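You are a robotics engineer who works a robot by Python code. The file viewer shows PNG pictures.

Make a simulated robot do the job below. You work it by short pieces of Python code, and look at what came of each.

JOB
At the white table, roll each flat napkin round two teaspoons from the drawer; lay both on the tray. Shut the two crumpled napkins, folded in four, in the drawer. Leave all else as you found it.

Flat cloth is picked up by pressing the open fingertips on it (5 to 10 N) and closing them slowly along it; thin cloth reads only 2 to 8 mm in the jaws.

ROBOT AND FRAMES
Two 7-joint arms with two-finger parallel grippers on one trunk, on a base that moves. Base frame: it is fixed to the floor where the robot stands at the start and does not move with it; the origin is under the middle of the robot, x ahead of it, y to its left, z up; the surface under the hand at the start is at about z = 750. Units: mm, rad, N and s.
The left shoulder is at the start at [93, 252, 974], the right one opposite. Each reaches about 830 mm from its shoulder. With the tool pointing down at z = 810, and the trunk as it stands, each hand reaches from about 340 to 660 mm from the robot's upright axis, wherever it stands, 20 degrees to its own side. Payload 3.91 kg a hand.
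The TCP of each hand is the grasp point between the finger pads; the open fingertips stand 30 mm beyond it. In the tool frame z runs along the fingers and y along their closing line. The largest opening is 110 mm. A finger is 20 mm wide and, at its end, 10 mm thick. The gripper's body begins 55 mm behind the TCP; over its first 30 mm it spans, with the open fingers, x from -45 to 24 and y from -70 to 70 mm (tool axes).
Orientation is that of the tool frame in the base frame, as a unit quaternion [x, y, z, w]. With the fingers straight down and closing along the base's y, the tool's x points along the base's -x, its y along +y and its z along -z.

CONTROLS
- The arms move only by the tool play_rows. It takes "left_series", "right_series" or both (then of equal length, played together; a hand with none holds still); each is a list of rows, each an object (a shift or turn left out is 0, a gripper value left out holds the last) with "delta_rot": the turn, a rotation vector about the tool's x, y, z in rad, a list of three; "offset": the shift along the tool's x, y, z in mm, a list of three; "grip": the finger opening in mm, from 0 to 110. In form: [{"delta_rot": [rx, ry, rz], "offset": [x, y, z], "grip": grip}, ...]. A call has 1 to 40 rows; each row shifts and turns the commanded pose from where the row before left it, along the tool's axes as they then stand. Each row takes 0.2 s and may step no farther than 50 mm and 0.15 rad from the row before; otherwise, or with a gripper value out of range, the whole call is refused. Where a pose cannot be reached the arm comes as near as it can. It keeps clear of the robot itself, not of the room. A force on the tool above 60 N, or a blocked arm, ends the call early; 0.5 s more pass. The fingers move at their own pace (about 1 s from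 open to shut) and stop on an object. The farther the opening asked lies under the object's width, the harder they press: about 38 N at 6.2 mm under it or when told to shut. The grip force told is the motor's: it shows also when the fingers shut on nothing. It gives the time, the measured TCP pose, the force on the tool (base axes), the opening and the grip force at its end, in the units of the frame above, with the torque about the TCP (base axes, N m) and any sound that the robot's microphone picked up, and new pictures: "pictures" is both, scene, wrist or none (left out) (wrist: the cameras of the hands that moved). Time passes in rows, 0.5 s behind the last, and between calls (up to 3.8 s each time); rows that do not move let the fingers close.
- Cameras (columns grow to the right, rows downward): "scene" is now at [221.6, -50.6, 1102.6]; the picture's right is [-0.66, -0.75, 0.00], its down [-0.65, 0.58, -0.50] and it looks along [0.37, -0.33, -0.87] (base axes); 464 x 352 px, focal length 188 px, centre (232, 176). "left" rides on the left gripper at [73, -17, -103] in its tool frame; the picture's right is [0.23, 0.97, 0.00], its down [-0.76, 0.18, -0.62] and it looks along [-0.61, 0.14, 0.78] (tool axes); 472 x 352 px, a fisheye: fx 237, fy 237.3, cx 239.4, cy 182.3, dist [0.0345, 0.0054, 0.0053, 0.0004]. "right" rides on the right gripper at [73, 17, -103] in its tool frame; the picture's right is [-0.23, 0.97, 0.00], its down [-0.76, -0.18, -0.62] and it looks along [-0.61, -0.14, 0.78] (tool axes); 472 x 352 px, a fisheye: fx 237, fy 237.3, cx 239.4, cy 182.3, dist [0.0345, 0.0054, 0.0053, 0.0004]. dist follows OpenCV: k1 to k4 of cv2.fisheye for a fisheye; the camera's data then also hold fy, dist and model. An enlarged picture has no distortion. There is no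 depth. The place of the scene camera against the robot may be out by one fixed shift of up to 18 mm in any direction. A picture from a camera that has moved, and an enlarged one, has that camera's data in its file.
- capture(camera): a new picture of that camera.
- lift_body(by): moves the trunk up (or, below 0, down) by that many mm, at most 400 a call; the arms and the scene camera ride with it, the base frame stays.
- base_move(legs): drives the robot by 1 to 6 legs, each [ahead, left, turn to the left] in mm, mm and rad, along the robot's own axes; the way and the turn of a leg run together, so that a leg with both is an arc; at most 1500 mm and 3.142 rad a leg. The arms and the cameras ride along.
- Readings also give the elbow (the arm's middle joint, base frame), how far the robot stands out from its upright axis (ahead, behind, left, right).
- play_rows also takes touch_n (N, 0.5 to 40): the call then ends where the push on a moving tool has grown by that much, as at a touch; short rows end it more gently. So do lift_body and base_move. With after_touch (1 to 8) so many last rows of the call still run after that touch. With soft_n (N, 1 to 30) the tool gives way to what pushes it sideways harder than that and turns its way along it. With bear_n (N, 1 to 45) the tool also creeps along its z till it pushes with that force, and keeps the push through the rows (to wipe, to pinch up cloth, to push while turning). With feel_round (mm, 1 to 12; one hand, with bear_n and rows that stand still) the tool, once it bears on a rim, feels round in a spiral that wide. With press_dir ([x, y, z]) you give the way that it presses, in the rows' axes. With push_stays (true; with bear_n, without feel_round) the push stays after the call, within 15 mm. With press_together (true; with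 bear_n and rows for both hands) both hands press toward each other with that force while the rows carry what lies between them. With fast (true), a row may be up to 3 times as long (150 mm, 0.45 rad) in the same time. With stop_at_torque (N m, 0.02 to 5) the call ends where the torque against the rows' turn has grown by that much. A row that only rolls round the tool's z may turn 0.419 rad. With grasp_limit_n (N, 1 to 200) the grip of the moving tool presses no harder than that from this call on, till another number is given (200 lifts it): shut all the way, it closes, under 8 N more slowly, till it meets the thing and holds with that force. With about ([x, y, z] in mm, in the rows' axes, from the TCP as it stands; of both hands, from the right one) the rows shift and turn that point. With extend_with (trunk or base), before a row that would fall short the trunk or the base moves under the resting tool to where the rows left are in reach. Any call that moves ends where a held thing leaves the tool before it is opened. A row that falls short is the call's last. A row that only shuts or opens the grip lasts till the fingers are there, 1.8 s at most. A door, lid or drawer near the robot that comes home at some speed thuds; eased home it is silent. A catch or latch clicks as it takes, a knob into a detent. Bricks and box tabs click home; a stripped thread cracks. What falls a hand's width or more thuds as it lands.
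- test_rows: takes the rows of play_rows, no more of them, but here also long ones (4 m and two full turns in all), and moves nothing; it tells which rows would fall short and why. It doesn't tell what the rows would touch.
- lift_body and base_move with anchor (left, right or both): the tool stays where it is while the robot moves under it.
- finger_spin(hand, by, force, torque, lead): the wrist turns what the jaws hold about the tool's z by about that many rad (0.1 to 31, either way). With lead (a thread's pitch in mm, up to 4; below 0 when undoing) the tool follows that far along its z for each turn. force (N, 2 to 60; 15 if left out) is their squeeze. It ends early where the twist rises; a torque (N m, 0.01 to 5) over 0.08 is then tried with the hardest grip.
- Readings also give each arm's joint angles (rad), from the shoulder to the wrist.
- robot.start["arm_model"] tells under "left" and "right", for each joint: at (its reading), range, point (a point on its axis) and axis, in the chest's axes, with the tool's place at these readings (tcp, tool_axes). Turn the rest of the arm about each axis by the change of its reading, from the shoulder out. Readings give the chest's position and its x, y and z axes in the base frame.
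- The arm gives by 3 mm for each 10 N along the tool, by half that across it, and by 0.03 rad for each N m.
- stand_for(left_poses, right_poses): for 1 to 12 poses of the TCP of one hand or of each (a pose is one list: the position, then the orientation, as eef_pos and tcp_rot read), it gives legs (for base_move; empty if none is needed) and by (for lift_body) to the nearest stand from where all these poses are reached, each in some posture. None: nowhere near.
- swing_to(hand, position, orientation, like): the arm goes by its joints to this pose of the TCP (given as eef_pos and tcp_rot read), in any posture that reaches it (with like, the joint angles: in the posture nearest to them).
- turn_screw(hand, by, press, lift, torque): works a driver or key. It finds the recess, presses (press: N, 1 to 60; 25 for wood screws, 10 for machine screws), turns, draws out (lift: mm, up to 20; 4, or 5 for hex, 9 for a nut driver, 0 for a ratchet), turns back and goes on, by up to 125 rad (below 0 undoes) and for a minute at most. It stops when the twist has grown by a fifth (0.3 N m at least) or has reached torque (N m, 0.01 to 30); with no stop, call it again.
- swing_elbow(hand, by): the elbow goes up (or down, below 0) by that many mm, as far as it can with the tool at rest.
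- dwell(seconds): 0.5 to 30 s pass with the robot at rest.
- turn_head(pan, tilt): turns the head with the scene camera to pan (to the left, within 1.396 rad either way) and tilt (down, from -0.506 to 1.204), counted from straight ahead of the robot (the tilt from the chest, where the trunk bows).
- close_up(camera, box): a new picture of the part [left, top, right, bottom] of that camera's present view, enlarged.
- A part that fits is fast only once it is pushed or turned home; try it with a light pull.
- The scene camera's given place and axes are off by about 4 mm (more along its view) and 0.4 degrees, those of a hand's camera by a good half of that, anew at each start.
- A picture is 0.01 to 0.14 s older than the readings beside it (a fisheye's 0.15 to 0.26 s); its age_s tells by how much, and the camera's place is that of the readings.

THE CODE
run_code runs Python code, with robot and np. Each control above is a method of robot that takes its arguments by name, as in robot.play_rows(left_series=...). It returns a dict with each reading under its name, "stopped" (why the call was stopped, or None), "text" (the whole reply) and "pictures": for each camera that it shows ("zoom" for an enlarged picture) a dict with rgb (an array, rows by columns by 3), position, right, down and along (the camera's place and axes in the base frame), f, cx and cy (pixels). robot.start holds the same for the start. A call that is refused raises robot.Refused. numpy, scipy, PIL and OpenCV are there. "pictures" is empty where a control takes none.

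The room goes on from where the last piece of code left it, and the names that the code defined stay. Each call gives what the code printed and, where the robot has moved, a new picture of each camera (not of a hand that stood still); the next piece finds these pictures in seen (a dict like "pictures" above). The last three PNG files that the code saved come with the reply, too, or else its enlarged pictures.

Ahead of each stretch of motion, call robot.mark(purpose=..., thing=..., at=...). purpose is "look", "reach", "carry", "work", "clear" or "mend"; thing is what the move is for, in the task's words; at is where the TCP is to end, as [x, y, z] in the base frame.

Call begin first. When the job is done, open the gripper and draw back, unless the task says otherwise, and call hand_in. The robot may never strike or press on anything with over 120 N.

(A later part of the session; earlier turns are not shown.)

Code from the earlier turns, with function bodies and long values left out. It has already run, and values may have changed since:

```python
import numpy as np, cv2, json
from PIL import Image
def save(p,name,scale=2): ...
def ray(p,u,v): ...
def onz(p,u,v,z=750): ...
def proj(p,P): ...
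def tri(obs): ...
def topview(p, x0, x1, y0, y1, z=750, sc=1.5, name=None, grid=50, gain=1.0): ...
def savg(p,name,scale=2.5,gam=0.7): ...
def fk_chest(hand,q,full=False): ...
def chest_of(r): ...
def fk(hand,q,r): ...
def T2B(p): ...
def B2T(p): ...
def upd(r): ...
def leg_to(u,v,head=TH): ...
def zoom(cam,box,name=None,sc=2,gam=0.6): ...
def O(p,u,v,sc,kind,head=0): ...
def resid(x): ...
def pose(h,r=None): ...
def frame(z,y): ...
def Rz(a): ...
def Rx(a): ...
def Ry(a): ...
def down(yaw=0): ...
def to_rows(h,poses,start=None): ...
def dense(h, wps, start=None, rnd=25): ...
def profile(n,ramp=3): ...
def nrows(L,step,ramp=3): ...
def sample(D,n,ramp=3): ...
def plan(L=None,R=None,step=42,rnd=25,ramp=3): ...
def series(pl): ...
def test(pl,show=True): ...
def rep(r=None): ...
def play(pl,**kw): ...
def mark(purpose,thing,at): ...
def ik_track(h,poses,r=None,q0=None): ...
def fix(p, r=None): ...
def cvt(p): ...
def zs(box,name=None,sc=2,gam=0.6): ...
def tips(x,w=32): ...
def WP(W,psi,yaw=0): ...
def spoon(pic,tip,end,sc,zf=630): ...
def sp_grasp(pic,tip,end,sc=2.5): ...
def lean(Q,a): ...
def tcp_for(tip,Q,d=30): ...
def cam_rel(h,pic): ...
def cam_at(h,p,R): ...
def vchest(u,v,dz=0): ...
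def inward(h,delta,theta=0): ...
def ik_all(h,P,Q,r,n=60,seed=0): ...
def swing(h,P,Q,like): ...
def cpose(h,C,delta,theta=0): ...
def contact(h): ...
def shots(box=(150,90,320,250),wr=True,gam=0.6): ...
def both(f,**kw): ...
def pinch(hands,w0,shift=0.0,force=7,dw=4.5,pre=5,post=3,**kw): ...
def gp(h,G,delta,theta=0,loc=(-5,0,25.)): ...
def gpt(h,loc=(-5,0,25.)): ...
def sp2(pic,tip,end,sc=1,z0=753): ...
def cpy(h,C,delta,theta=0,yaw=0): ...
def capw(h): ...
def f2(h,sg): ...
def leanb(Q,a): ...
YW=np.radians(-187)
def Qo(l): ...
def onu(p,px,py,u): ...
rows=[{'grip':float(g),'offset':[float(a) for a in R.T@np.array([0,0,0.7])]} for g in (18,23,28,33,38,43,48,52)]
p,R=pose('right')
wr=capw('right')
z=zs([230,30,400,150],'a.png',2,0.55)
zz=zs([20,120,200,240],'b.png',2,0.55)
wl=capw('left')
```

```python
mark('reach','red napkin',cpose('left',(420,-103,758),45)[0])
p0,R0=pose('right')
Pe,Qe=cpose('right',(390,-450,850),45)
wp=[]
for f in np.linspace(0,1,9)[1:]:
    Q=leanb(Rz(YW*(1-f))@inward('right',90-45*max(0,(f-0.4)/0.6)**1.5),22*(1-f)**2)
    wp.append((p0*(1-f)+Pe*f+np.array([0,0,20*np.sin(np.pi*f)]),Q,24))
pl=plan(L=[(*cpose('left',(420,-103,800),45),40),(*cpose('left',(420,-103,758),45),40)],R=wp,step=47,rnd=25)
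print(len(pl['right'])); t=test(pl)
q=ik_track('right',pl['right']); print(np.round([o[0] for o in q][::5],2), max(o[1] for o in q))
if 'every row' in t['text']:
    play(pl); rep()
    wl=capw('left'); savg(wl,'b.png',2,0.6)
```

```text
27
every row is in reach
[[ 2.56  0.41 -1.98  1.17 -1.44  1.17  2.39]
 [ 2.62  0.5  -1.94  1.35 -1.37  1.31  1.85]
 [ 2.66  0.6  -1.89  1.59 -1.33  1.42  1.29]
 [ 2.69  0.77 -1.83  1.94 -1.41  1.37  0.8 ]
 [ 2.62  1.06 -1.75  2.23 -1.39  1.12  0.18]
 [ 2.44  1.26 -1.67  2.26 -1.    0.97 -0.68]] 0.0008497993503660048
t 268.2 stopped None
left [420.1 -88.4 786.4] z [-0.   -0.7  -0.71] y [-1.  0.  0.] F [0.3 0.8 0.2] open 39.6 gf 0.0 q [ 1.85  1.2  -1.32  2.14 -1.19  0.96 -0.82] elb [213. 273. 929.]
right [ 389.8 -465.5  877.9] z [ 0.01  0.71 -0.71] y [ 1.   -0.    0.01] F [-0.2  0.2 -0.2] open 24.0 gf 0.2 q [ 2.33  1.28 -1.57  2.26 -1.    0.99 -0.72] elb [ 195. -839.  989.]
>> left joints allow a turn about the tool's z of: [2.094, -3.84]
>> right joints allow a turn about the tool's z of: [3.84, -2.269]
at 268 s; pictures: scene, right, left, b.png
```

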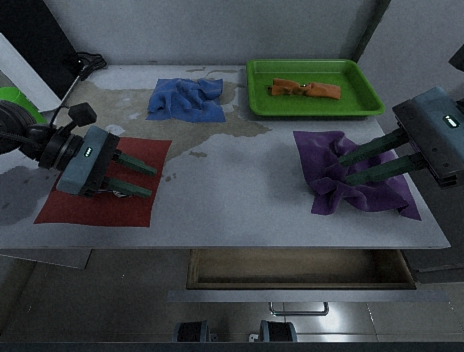

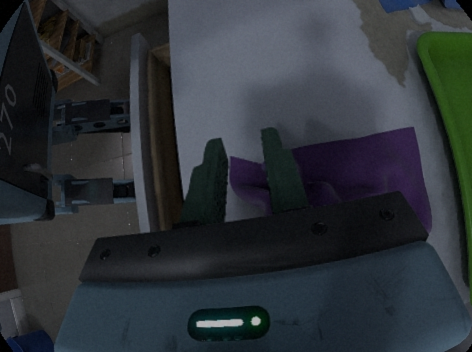

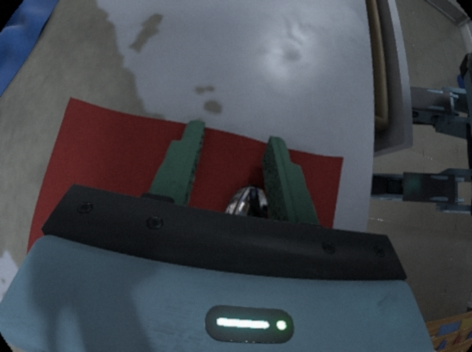

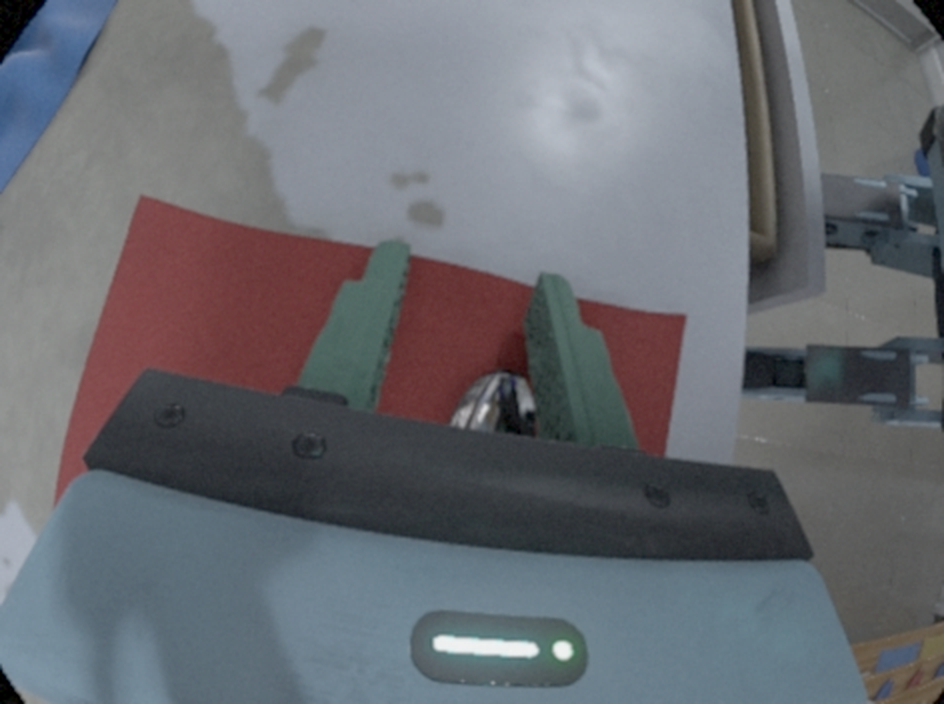

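```python
def slide(h,d,force=4,step=15,pre=4,post=0):
    p,R=pose(h); d=np.array(d,float); n=nrows(np.linalg.norm(d),step,3); fr=np.diff(np.concatenate([[0],profile(n,3)]))
    rows=[{} for _ in range(pre)]+[{'offset':[float(a) for a in R.T@d*f]} for f in fr]+[{} for _ in range(post)]
    rows=[r_ if r_ else {'offset':[0,0,0]} for r_ in rows]
    return upd(robot.play_rows(**{h+'_series':rows},bear_n=force,press_dir=[float(a) for a in R.T@np.array([0,0,-1.])]))
p,R=pose('left')
test(plan(L=[(p+np.array([25,-268,-4]),R,None)]))
mark('work','red napkin',p+np.array([25,-268,-4]))
slide('left',(25,-268,0),force=4.5,step=16,pre=5); rep(); print(contact('left'))
z=shots((150,100,320,250))
```

```text
every row is in reach
t 273.6 stopped None
left [ 445.8 -356.5  782.9] z [-0.   -0.71 -0.71] y [-1.  0.  0.] F [0.3 1.2 3.7] open 39.6 gf 0.0 q [ 1.92  0.4  -1.41  1.88 -1.7   0.92 -0.17] elb [377.  77. 887.]
right [ 389.7 -465.5  877.9] z [ 0.    0.71 -0.71] y [ 1.   -0.    0.01] F [-0.2 -0.   0.1] open 24.0 gf 0.1 q [ 2.33  1.27 -1.57  2.26 -1.    1.   -0.71] elb [ 195. -839.  990.]
>> left joints allow a turn about the tool's z of: [2.793, -3.665]
[ 445.72736759 -370.59808264  754.61861714]
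at 274 s; pictures: scene, left, a.png, b.png
```

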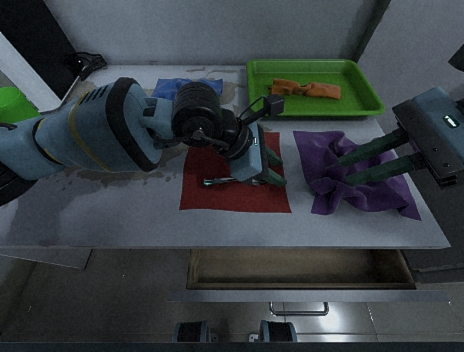

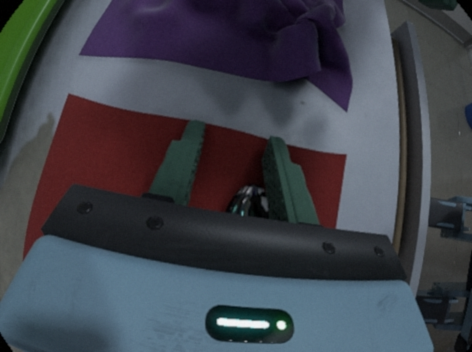

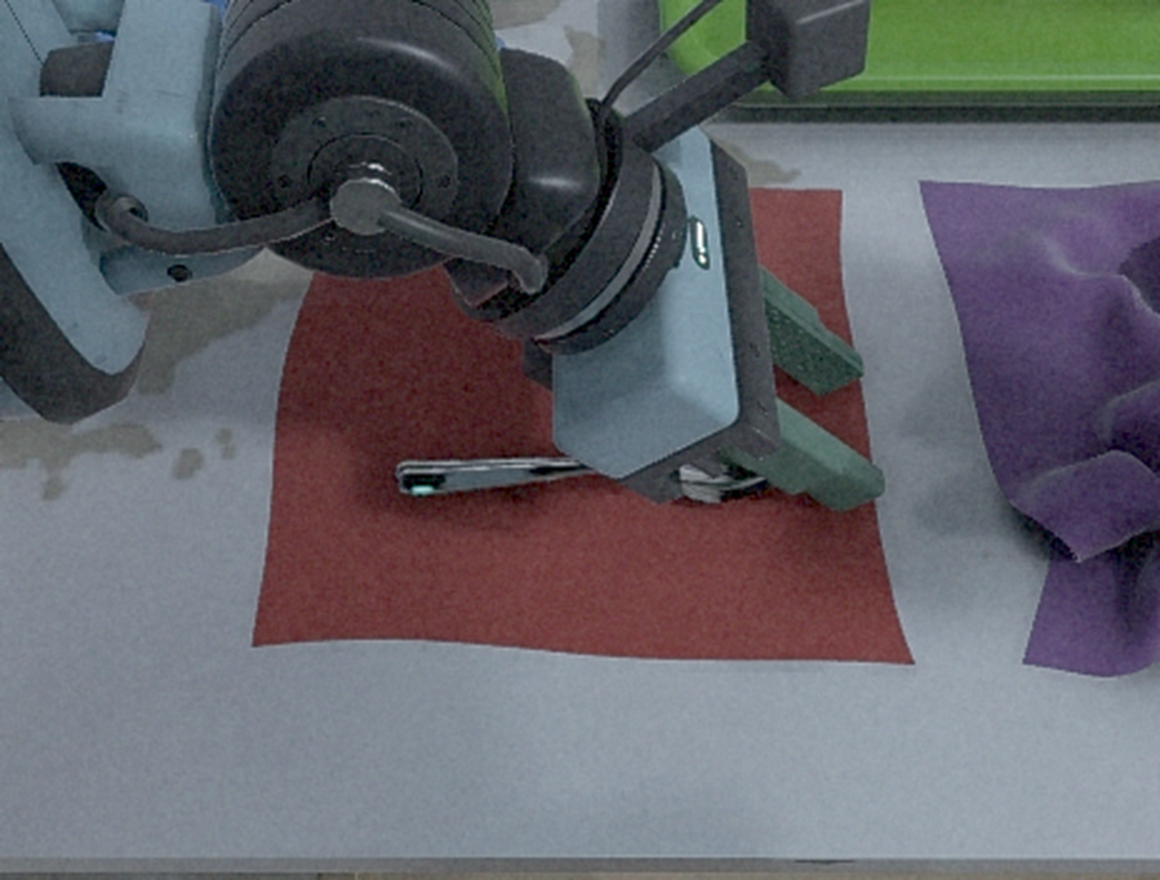

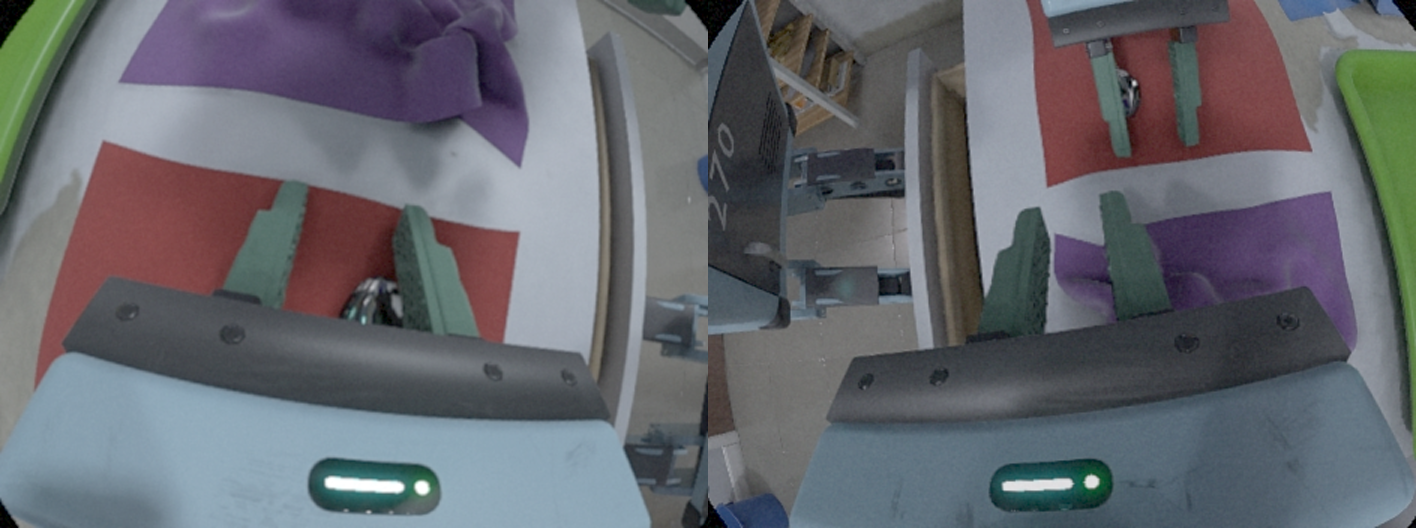

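```python
topview(z,330,610,-430,-140,z=754,sc=3.2,name='a.png',grid=20,gain=2)
zr=cvt(zoom('right',[190,0,420,150]))
topview(zr,330,610,-430,-140,z=754,sc=3.2,name='b.png',grid=20,gain=2);
```

```text
at 274 s; pictures: a.png, b.png
```

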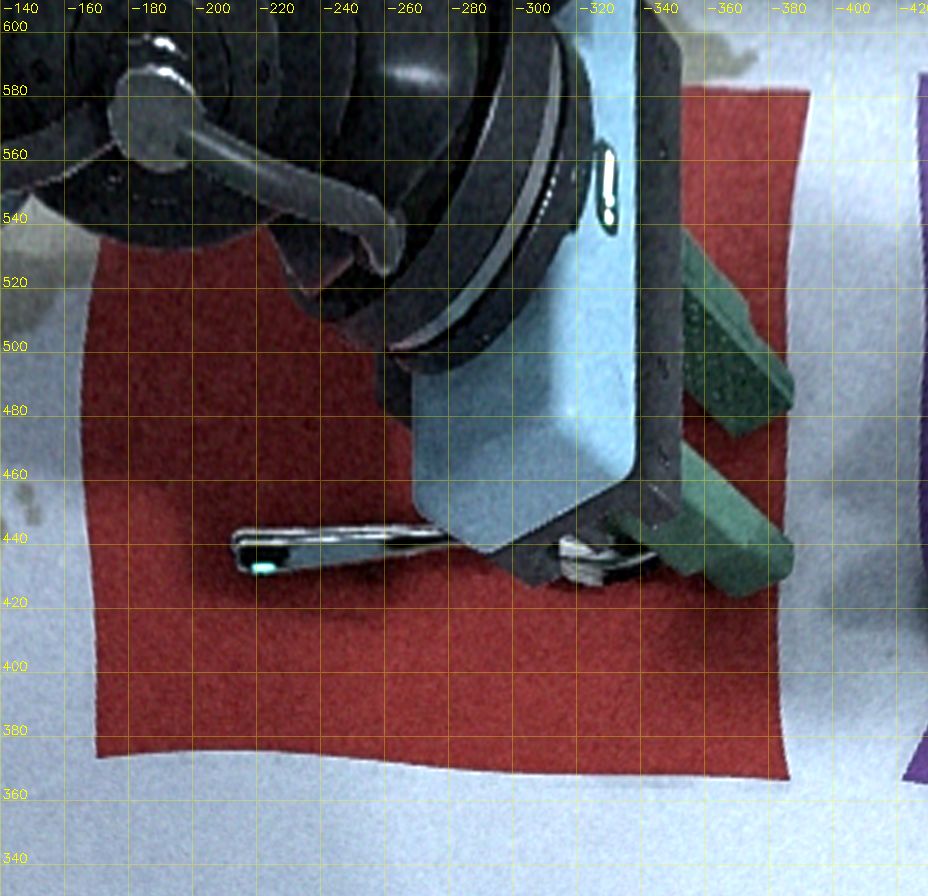

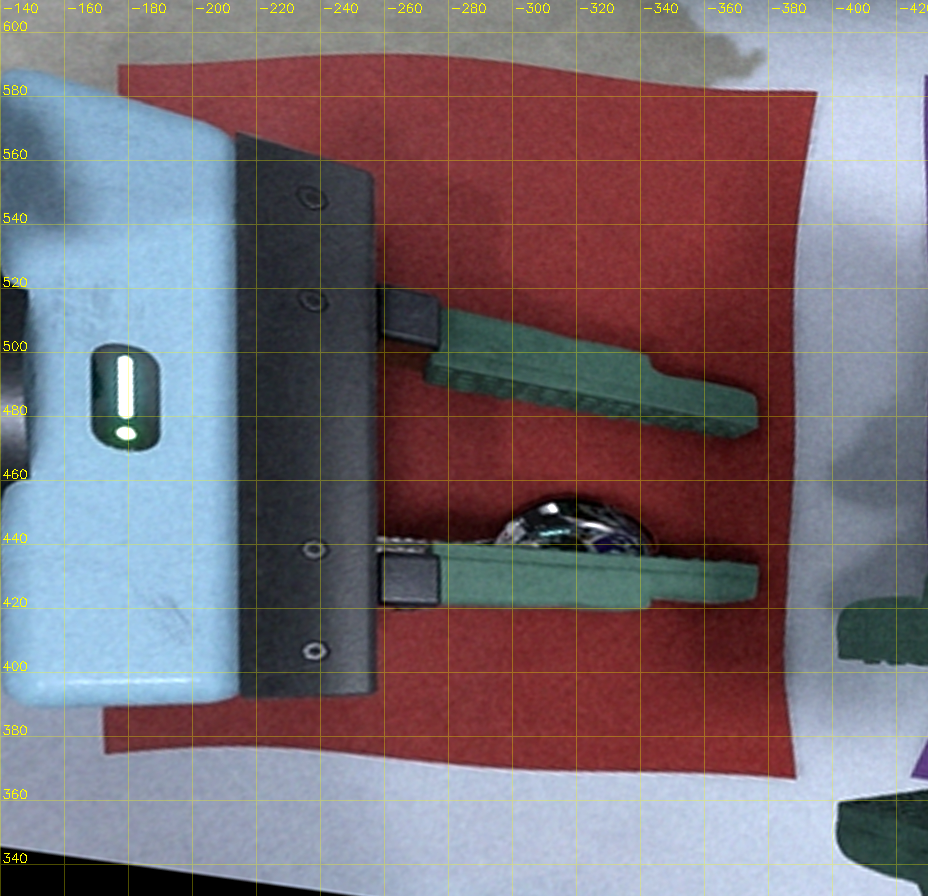

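```python
VL,VR=-195,-363
mark('reach','red napkin near hem',cpose('right',(379,VR,758),38)[0])
c=contact('left')
pl=plan(L=[(*cpose('left',c+np.array([-2,4,32]),45),None),(*cpose('left',(392,-230,795),40),24),(*cpose('left',(384,VL,770),38),24)],
        R=[(*cpose('right',(383,-400,825),42),24),(*cpose('right',(379,VR,770),38),24)],step=36,rnd=22)
t=test(pl)
if 'every row' in t['text']:
    play(pl); rep()
    def wtop(u0,u1,name='a.png',z=754,sc=3.6,gain=1.7,v0=-420,v1=-140):
        ims=[topview(cvt(zoom(h,[110,20,370,230])),u0,u1,v0,v1,z=z,sc=sc,grid=20,gain=gain) for h in ('left','right')]
        Image.fromarray(np.vstack(ims)).save(name)
    wtop(345,475)
    z=zs([150,100,320,250],'b.png',2,0.6)
```

```text
every row is in reach
t 275.9 stopped None
left [ 383.6 -177.8  793.9] z [ 0.   -0.79 -0.62] y [-1.   -0.   -0.01] F [ 0.1  0.7 -0.1] open 23.6 gf 0.1 q [ 1.76  1.05 -1.27  2.3  -1.42  0.8  -0.51] elb [247. 249. 898.]
right [ 378.7 -380.3  796.4] z [-0.01  0.79 -0.62] y [ 1.    0.   -0.01] F [-0.3  0.1  0.1] open 24.0 gf 0.1 q [ 2.18  1.07 -1.75  2.31 -1.26  0.6  -0.6 ] elb [ 254. -808.  962.]
>> left joints allow a turn about the tool's z of: [2.443, -3.491]
>> right joints allow a turn about the tool's z of: [4.538, -2.443]
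at 276 s; pictures: scene, right, left, a.png, b.png
```

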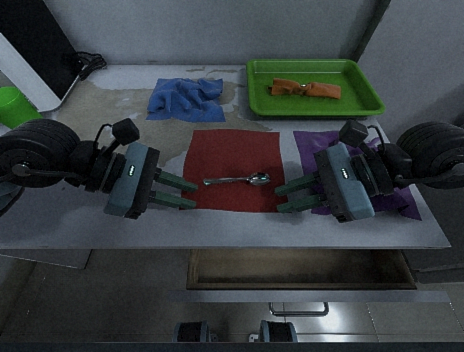

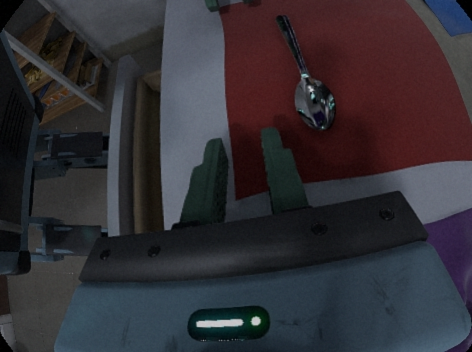

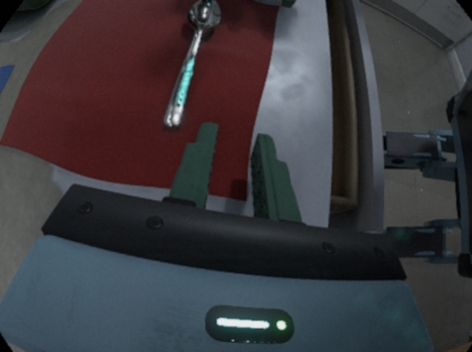

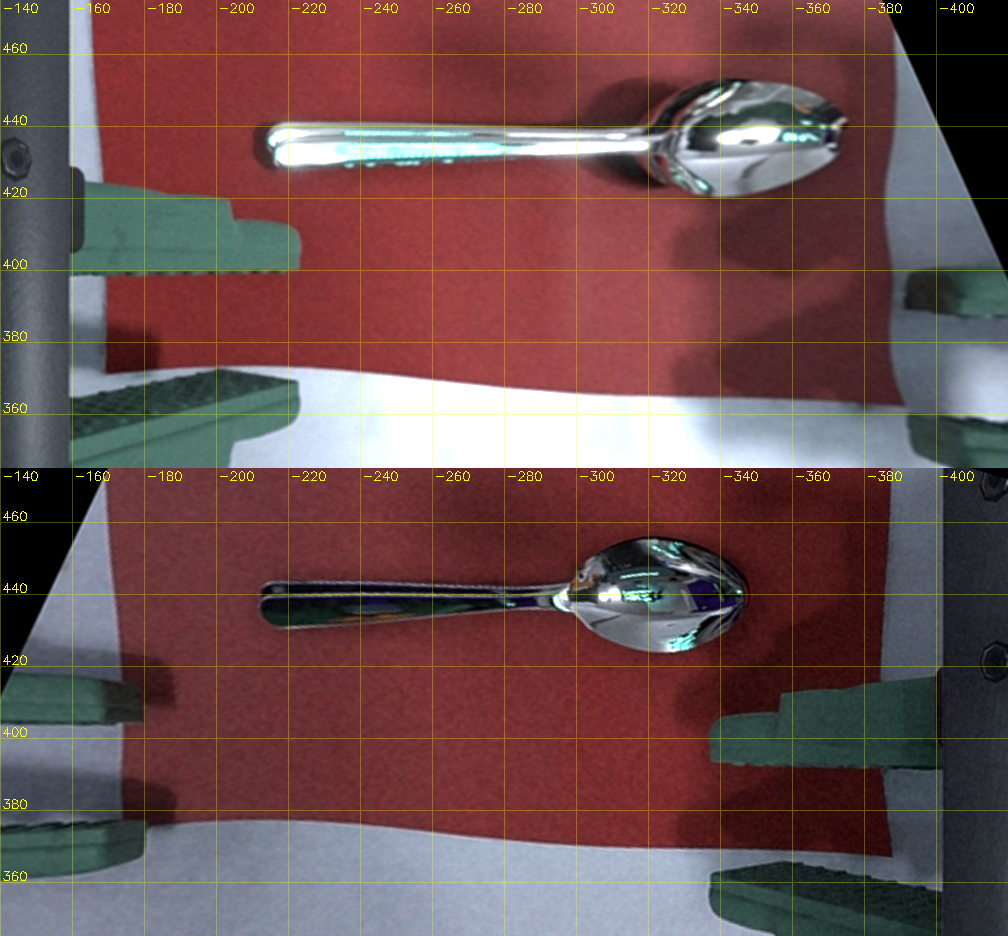

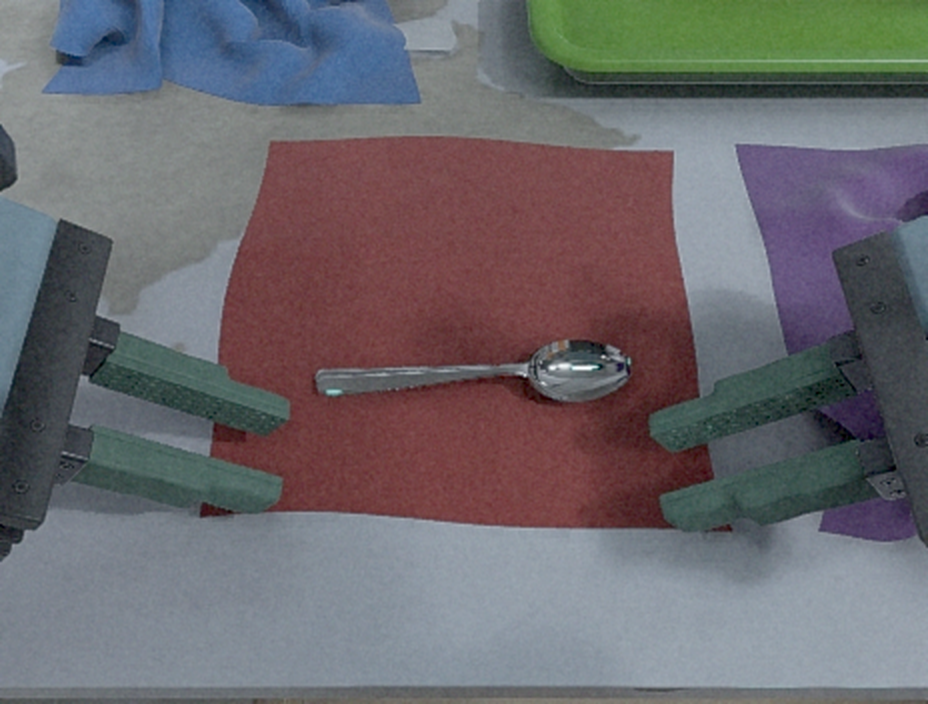

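```python
UL,UR=385.5,381.5
play(plan(L=[(*cpose('left',(UL,VL,758),40),24)],R=[(*cpose('right',(UR,VR,758),40),24)],step=8,ramp=1))
mark('work','red napkin near hem',pose('right')[0]+np.array([9,0,-4]))
pinch(['left','right'],24,shift=9,force=5,pre=4,dw=6,post=2); rep()
print(contact('left'),contact('right'))
z=shots((160,115,310,235))
```

```text
t 279.4 stopped None
left [ 394.  -178.6  781. ] z [ 0.01 -0.77 -0.64] y [-1.   -0.01 -0.  ] F [0.3 1.5 4.3] open 1.8 gf 15.6 q [ 1.75  1.02 -1.28  2.26 -1.45  0.82 -0.51] elb [255. 242. 892.]
right [ 390.3 -379.   780.1] z [ 0.    0.77 -0.63] y [ 1. -0.  0.] F [-1.  -0.2  4.9] open 1.8 gf 15.5 q [ 2.15  1.04 -1.76  2.26 -1.3   0.6  -0.6 ] elb [ 264. -802.  956.]
>> left joints allow a turn about the tool's z of: [2.443, -3.491]
>> right joints allow a turn about the tool's z of: [4.538, -2.443]
[ 394.13754603 -195.26327967  754.13660205] [ 390.42865478 -362.18428672  753.3302764 ]
at 279 s; pictures: scene, right, left, a.png, b.png
```

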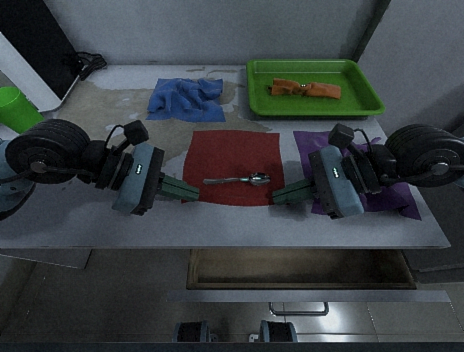

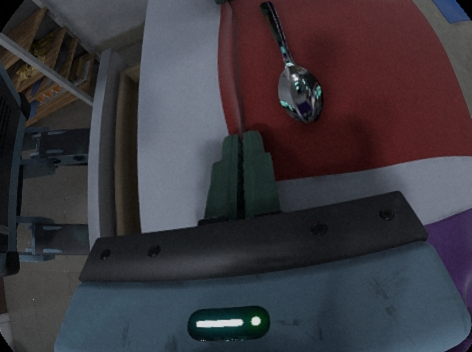

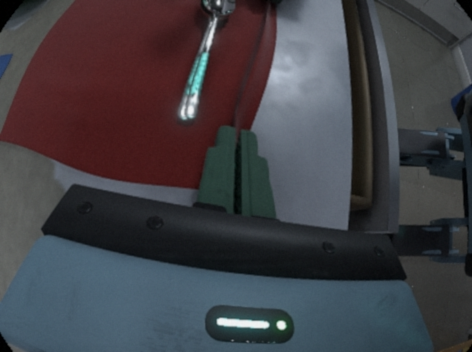

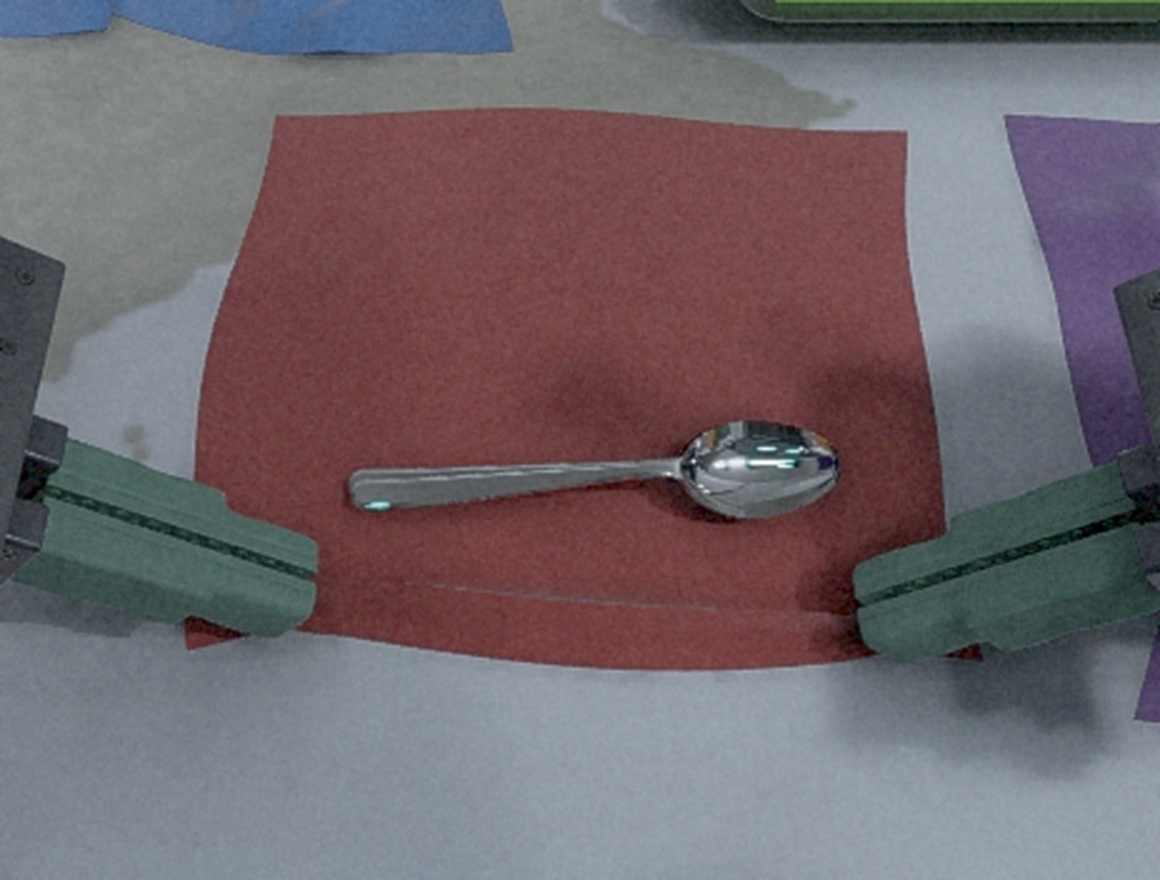

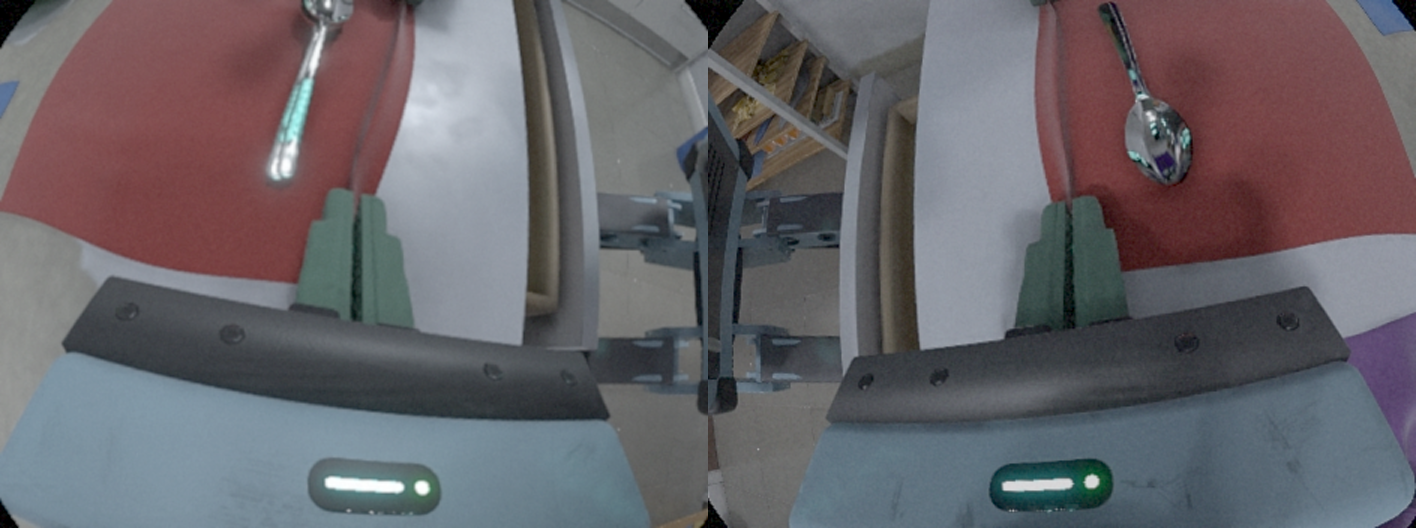

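```python
U0={'left':394.0,'right':390.5}; VV={'left':VL,'right':VR}
mark('work','red napkin',cpose('right',(458,VR,777),40,27)[0])
pl=both(lambda h,sg:[(*cpose(h,(U0[h]+du,VV[h],zz),40,th),None) for du,zz,th in ((4,772,7),(18,783,16),(42,784,24),(67,777,27))],step=14,rnd=12)
t=test(pl); print(len(pl['left']))
if 'every row' in t['text']:
    play(pl); rep(); print(contact('left'),contact('right'))
    z=shots((160,105,310,225))
```

```text
every row is in reach
15
t 282.8 stopped None
left [ 472.9 -179.   798.5] z [-0.3  -0.76 -0.57] y [-0.89  0.    0.46] F [ 0.1  1.5 -0.3] open 1.8 gf 15.9 q [ 1.82  0.77 -1.22  1.73 -0.98  1.22 -0.58] elb [314. 187. 884.]
right [ 469.9 -379.3  798.3] z [-0.29  0.76 -0.58] y [ 0.89  0.   -0.45] F [-0.3  0.5  0.1] open 1.6 gf 15.3 q [ 2.12  0.81 -1.63  1.74 -0.74  1.04 -0.74] elb [ 319. -751.  947.]
>> left joints allow a turn about the tool's z of: [2.618, -4.363]
>> right joints allow a turn about the tool's z of: [4.363, -2.443]
[ 460.53230518 -195.45851015  774.54748232] [ 457.57762442 -362.88763731  774.21835735]
at 283 s; pictures: scene, right, left, a.png, b.png
```

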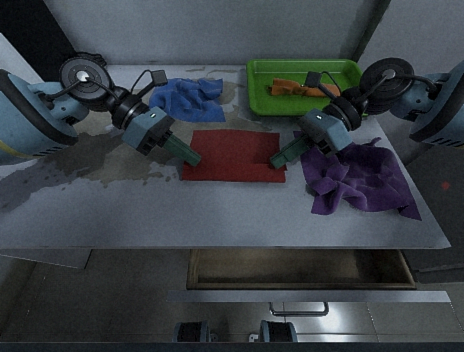

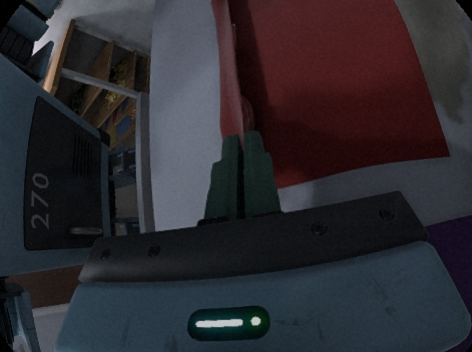

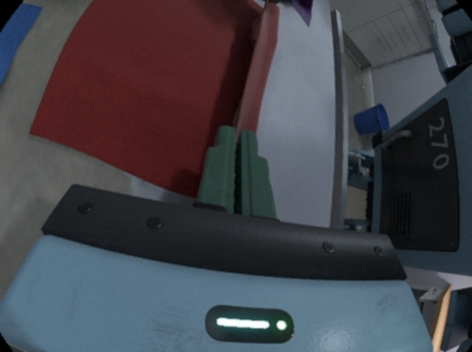

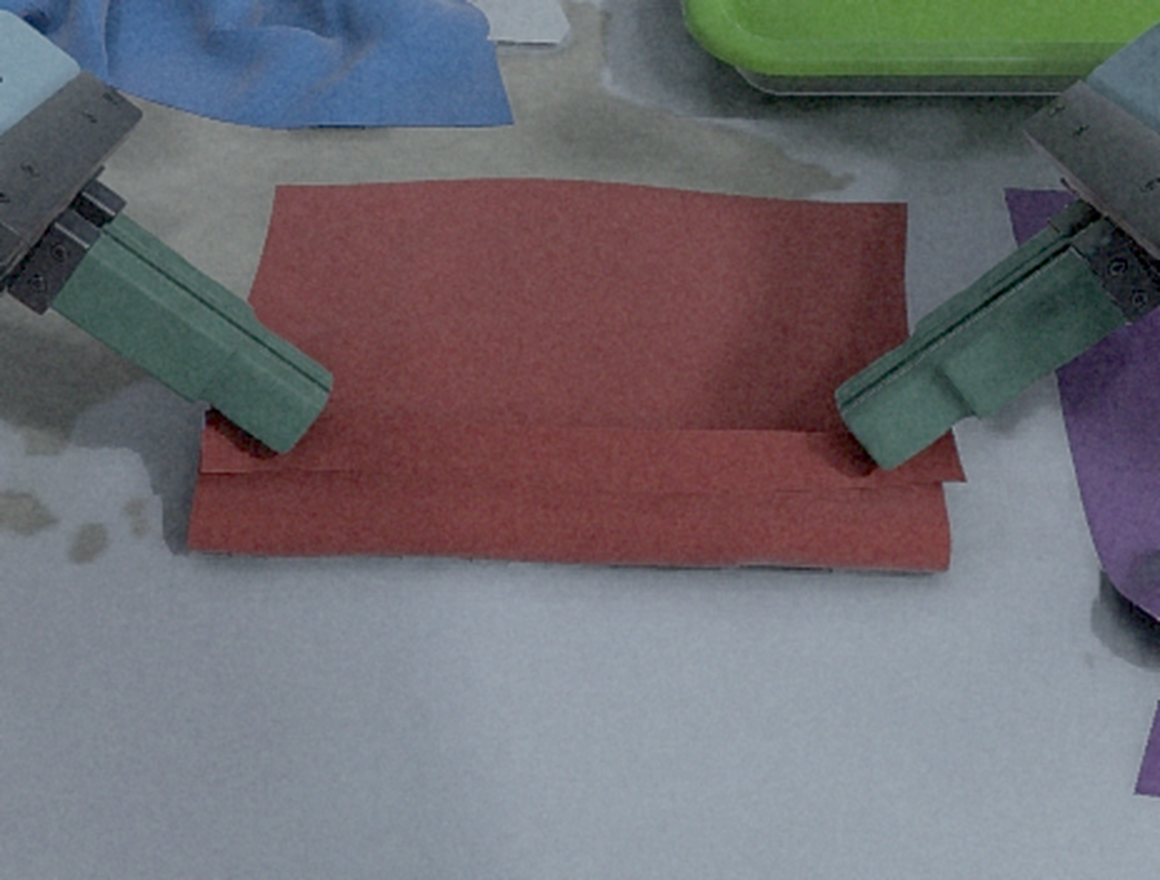

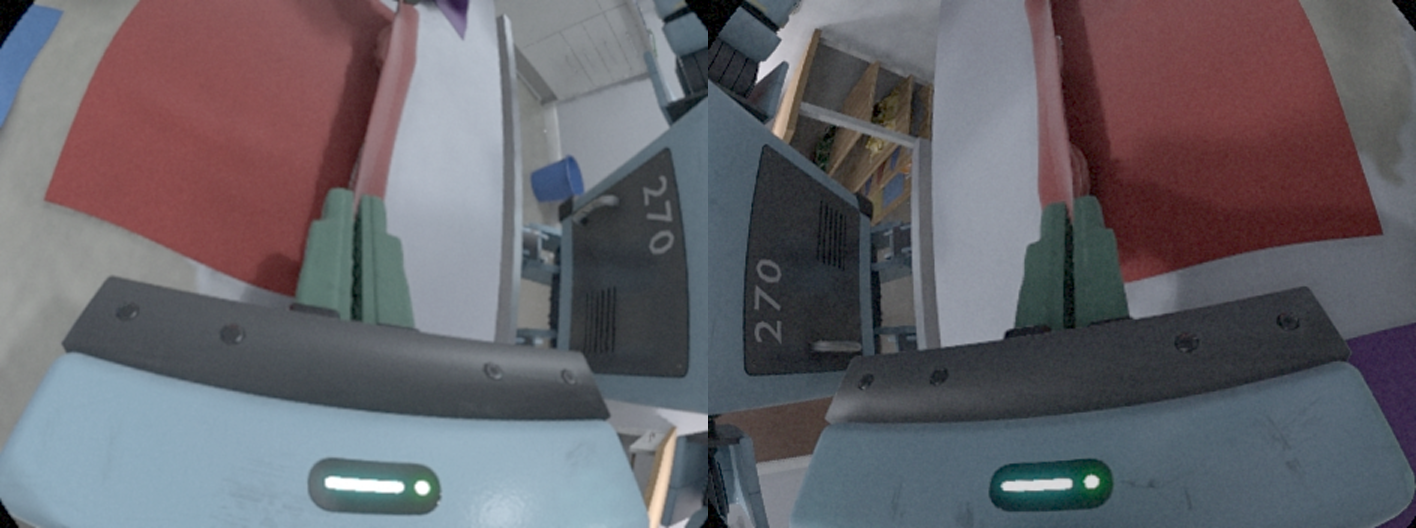

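```python
for nm,(a,b,zz) in dict(creaseL=(190,550,759),creaseR=(948,570,759),hemL=(200,472,772),hemR=(965,481,772),fold=(700,430,780),farL=(277,186,754),farR=(906,204,754)).items():
    print(nm,onz(z,a/2.5,b/2.5,zz).round(1))
zr=cvt(zoom('right',[190,0,330,140],'a.png',2,0.45)); zl=cvt(zoom('left',[170,0,310,140],'b.png',2,0.5))
topview(zr,400,520,-420,-180,z=763,sc=4,name='c.png',grid=10,gain=2.5);
```

```text
creaseL [ 437.7 -168.3  759. ]
creaseR [ 430.2 -382.7  759. ]
hemL [ 455.6 -171.5  772. ]
hemR [ 451.7 -387.8  772. ]
fold [ 463.9 -313.   780. ]
farL [ 588.4 -176.2  754. ]
farR [ 578.8 -392.8  754. ]
at 283 s; pictures: a.png, b.png, c.png
```

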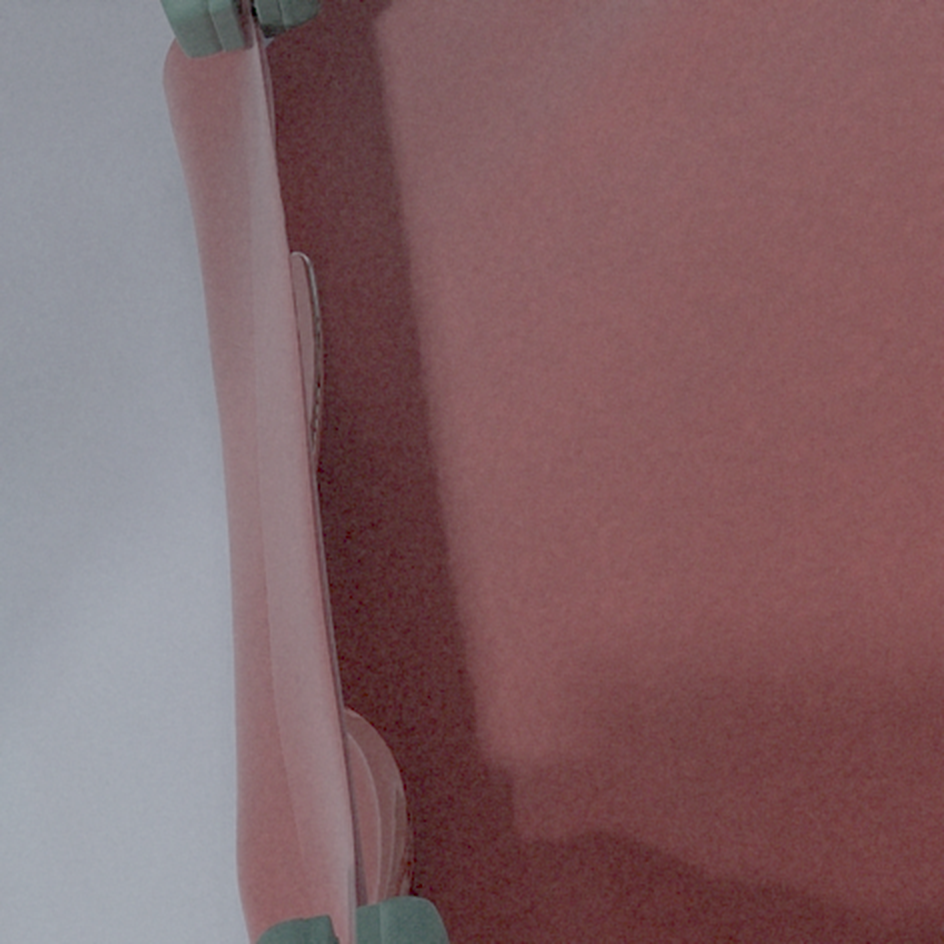

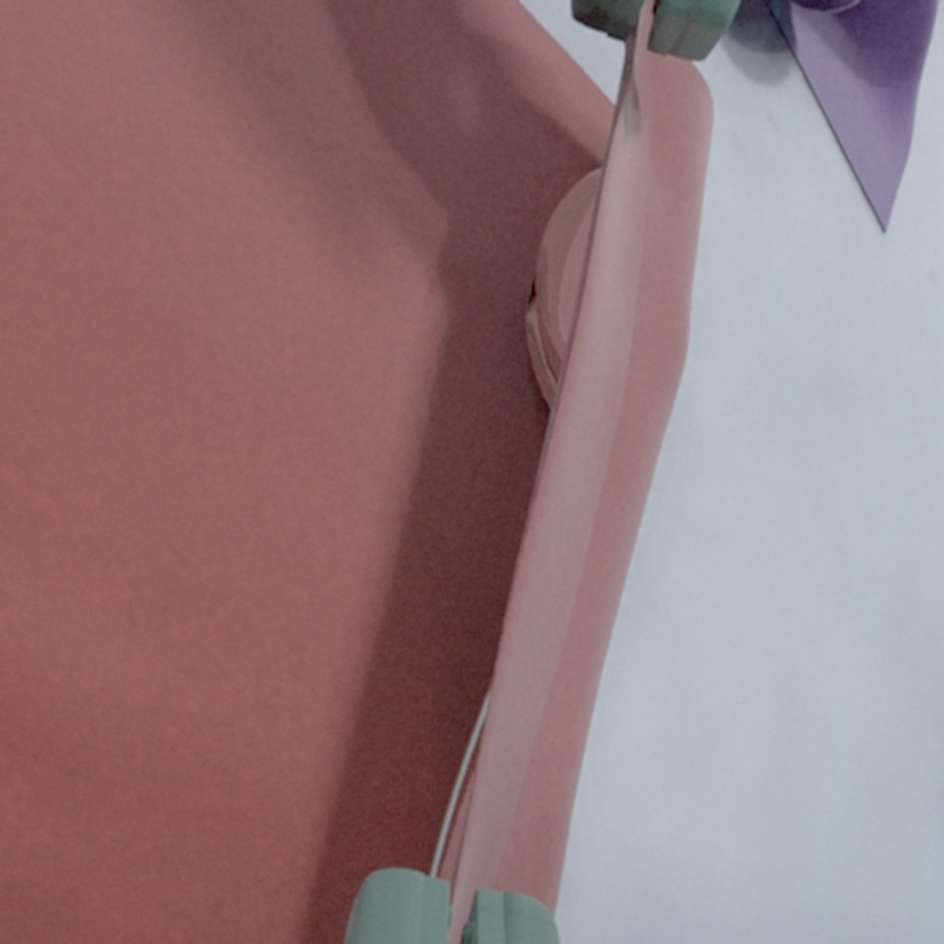

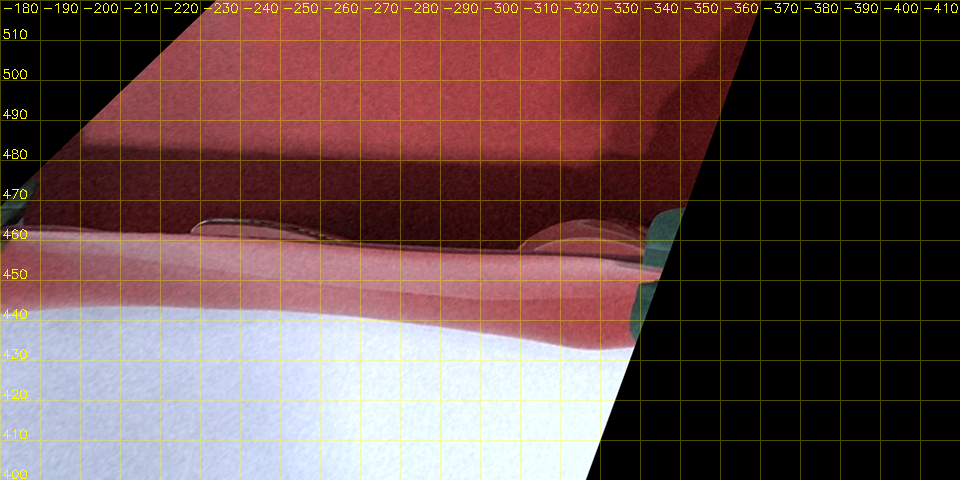

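```python
pl=both(lambda h,sg:[(*cpose(h,(U0[h]+72,VV[h],767),40,14),None)],step=14,ramp=1)
play(pl)
upd(robot.play_rows(left_series=[{'grip':14.0}],right_series=[{'grip':14.0}]))
pl=both(lambda h,sg:[(*cpose(h,(U0[h]+81,VV[h],762.5),40,2),14),(*cpose(h,(U0[h]+105,VV[h],761),40,0),14)],step=11,rnd=6,ramp=2)
play(pl); rep(); print(contact('left'),contact('right'))
z=shots((160,105,310,225))
```

```text
t 287.8 stopped None
left [ 499.3 -178.6  787.5] z [-0.01 -0.77 -0.64] y [-1.    0.    0.01] F [ 0.1  0.6 -0.1] open 13.8 gf 0.0 q [ 1.81  0.83 -1.23  1.85 -1.26  0.98 -0.76] elb [301. 202. 886.]
right [ 495.8 -379.5  787.4] z [ 0.    0.77 -0.64] y [ 1. -0.  0.] F [-0.5  0.4 -0.1] open 13.6 gf 0.2 q [ 2.12  0.87 -1.65  1.87 -1.04  0.77 -0.87] elb [ 306. -765.  950.]
>> left joints allow a turn about the tool's z of: [2.269, -4.712]
>> right joints allow a turn about the tool's z of: [4.712, -2.269]
[ 499.09018004 -195.18720238  760.55448097] [ 495.8857403  -362.95952999  760.47851132]
at 289 s; pictures: scene, right, left, a.png, b.png
```

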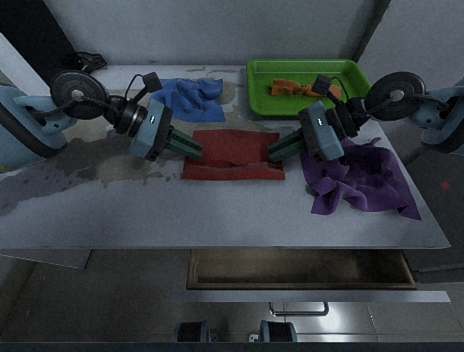

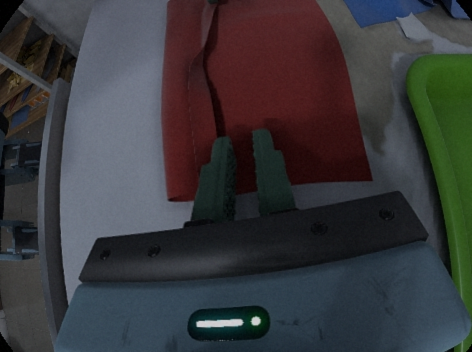

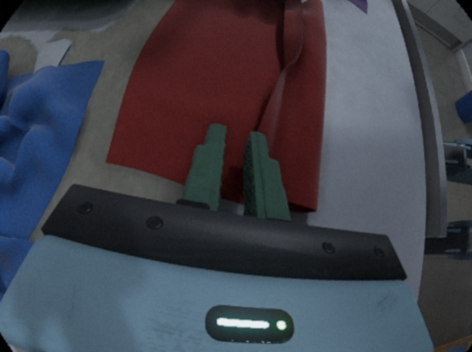

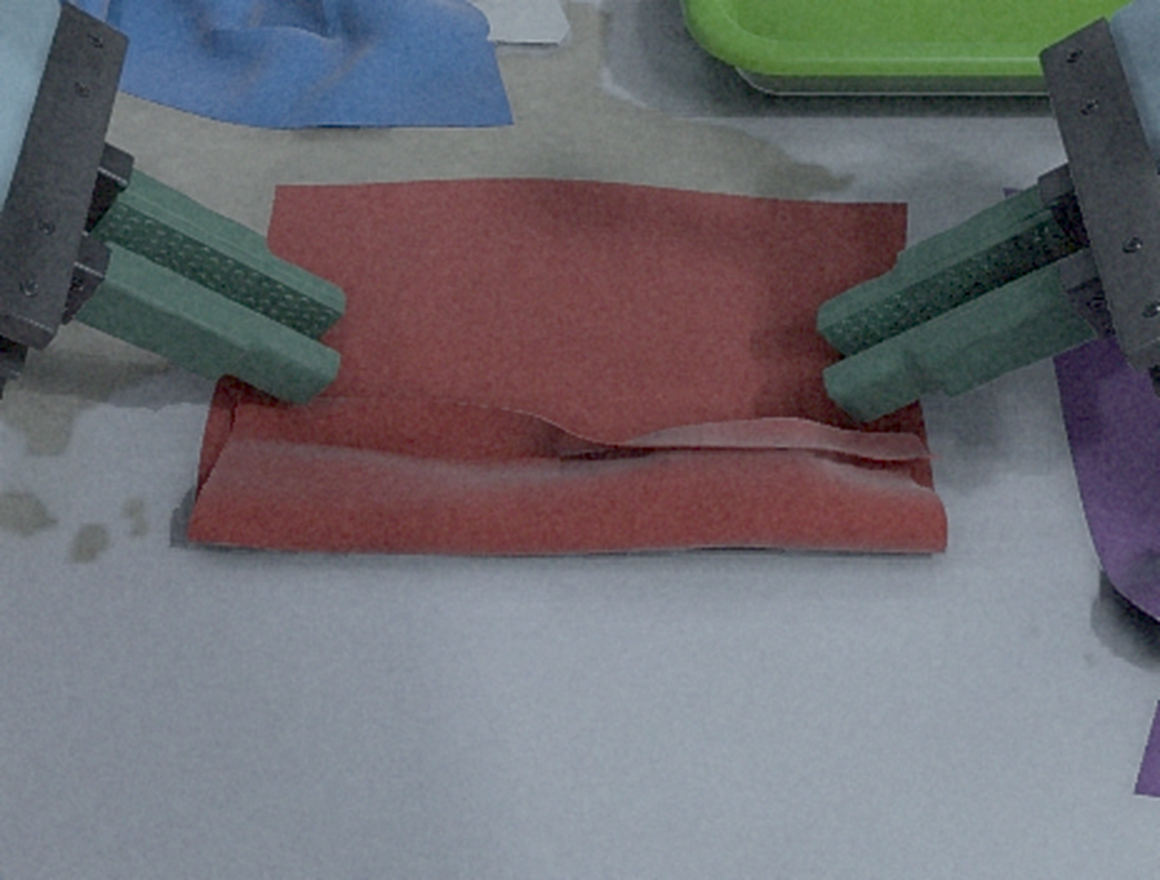

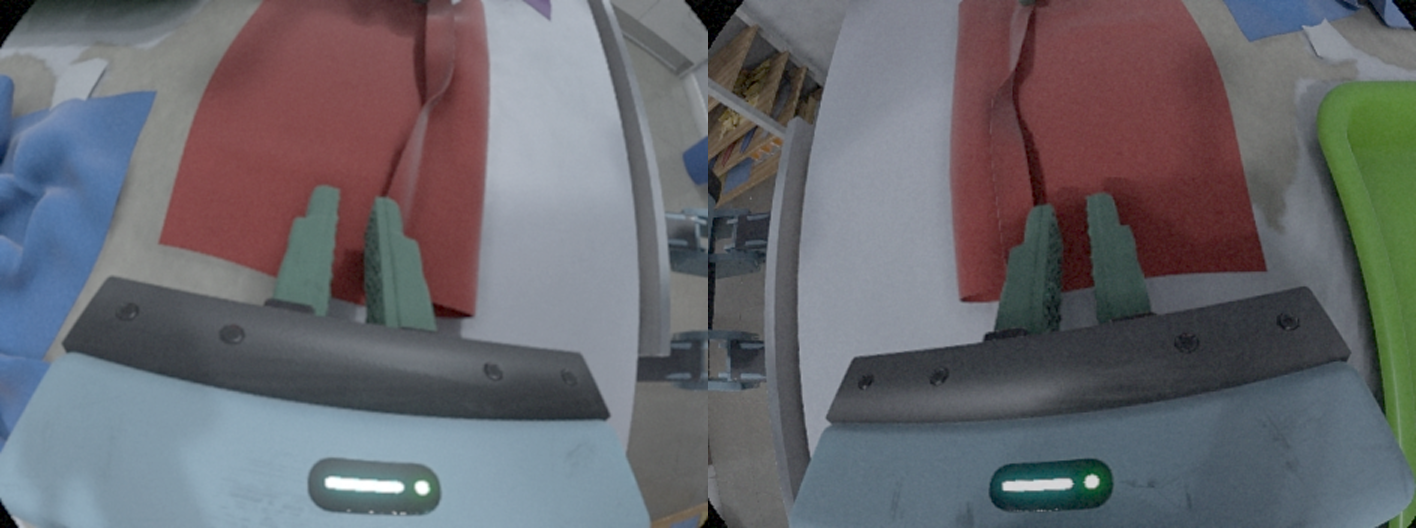

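```python
zr=cvt(zoom('right',[150,50,320,220],'a.png',2,0.45)); zl=cvt(zoom('left',[230,0,350,120],'b.png',2,0.5))
z4=zs([235,140,295,190],'c.png',2,0.5)
```

```text
at 289 s; pictures: a.png, b.png, c.png
```

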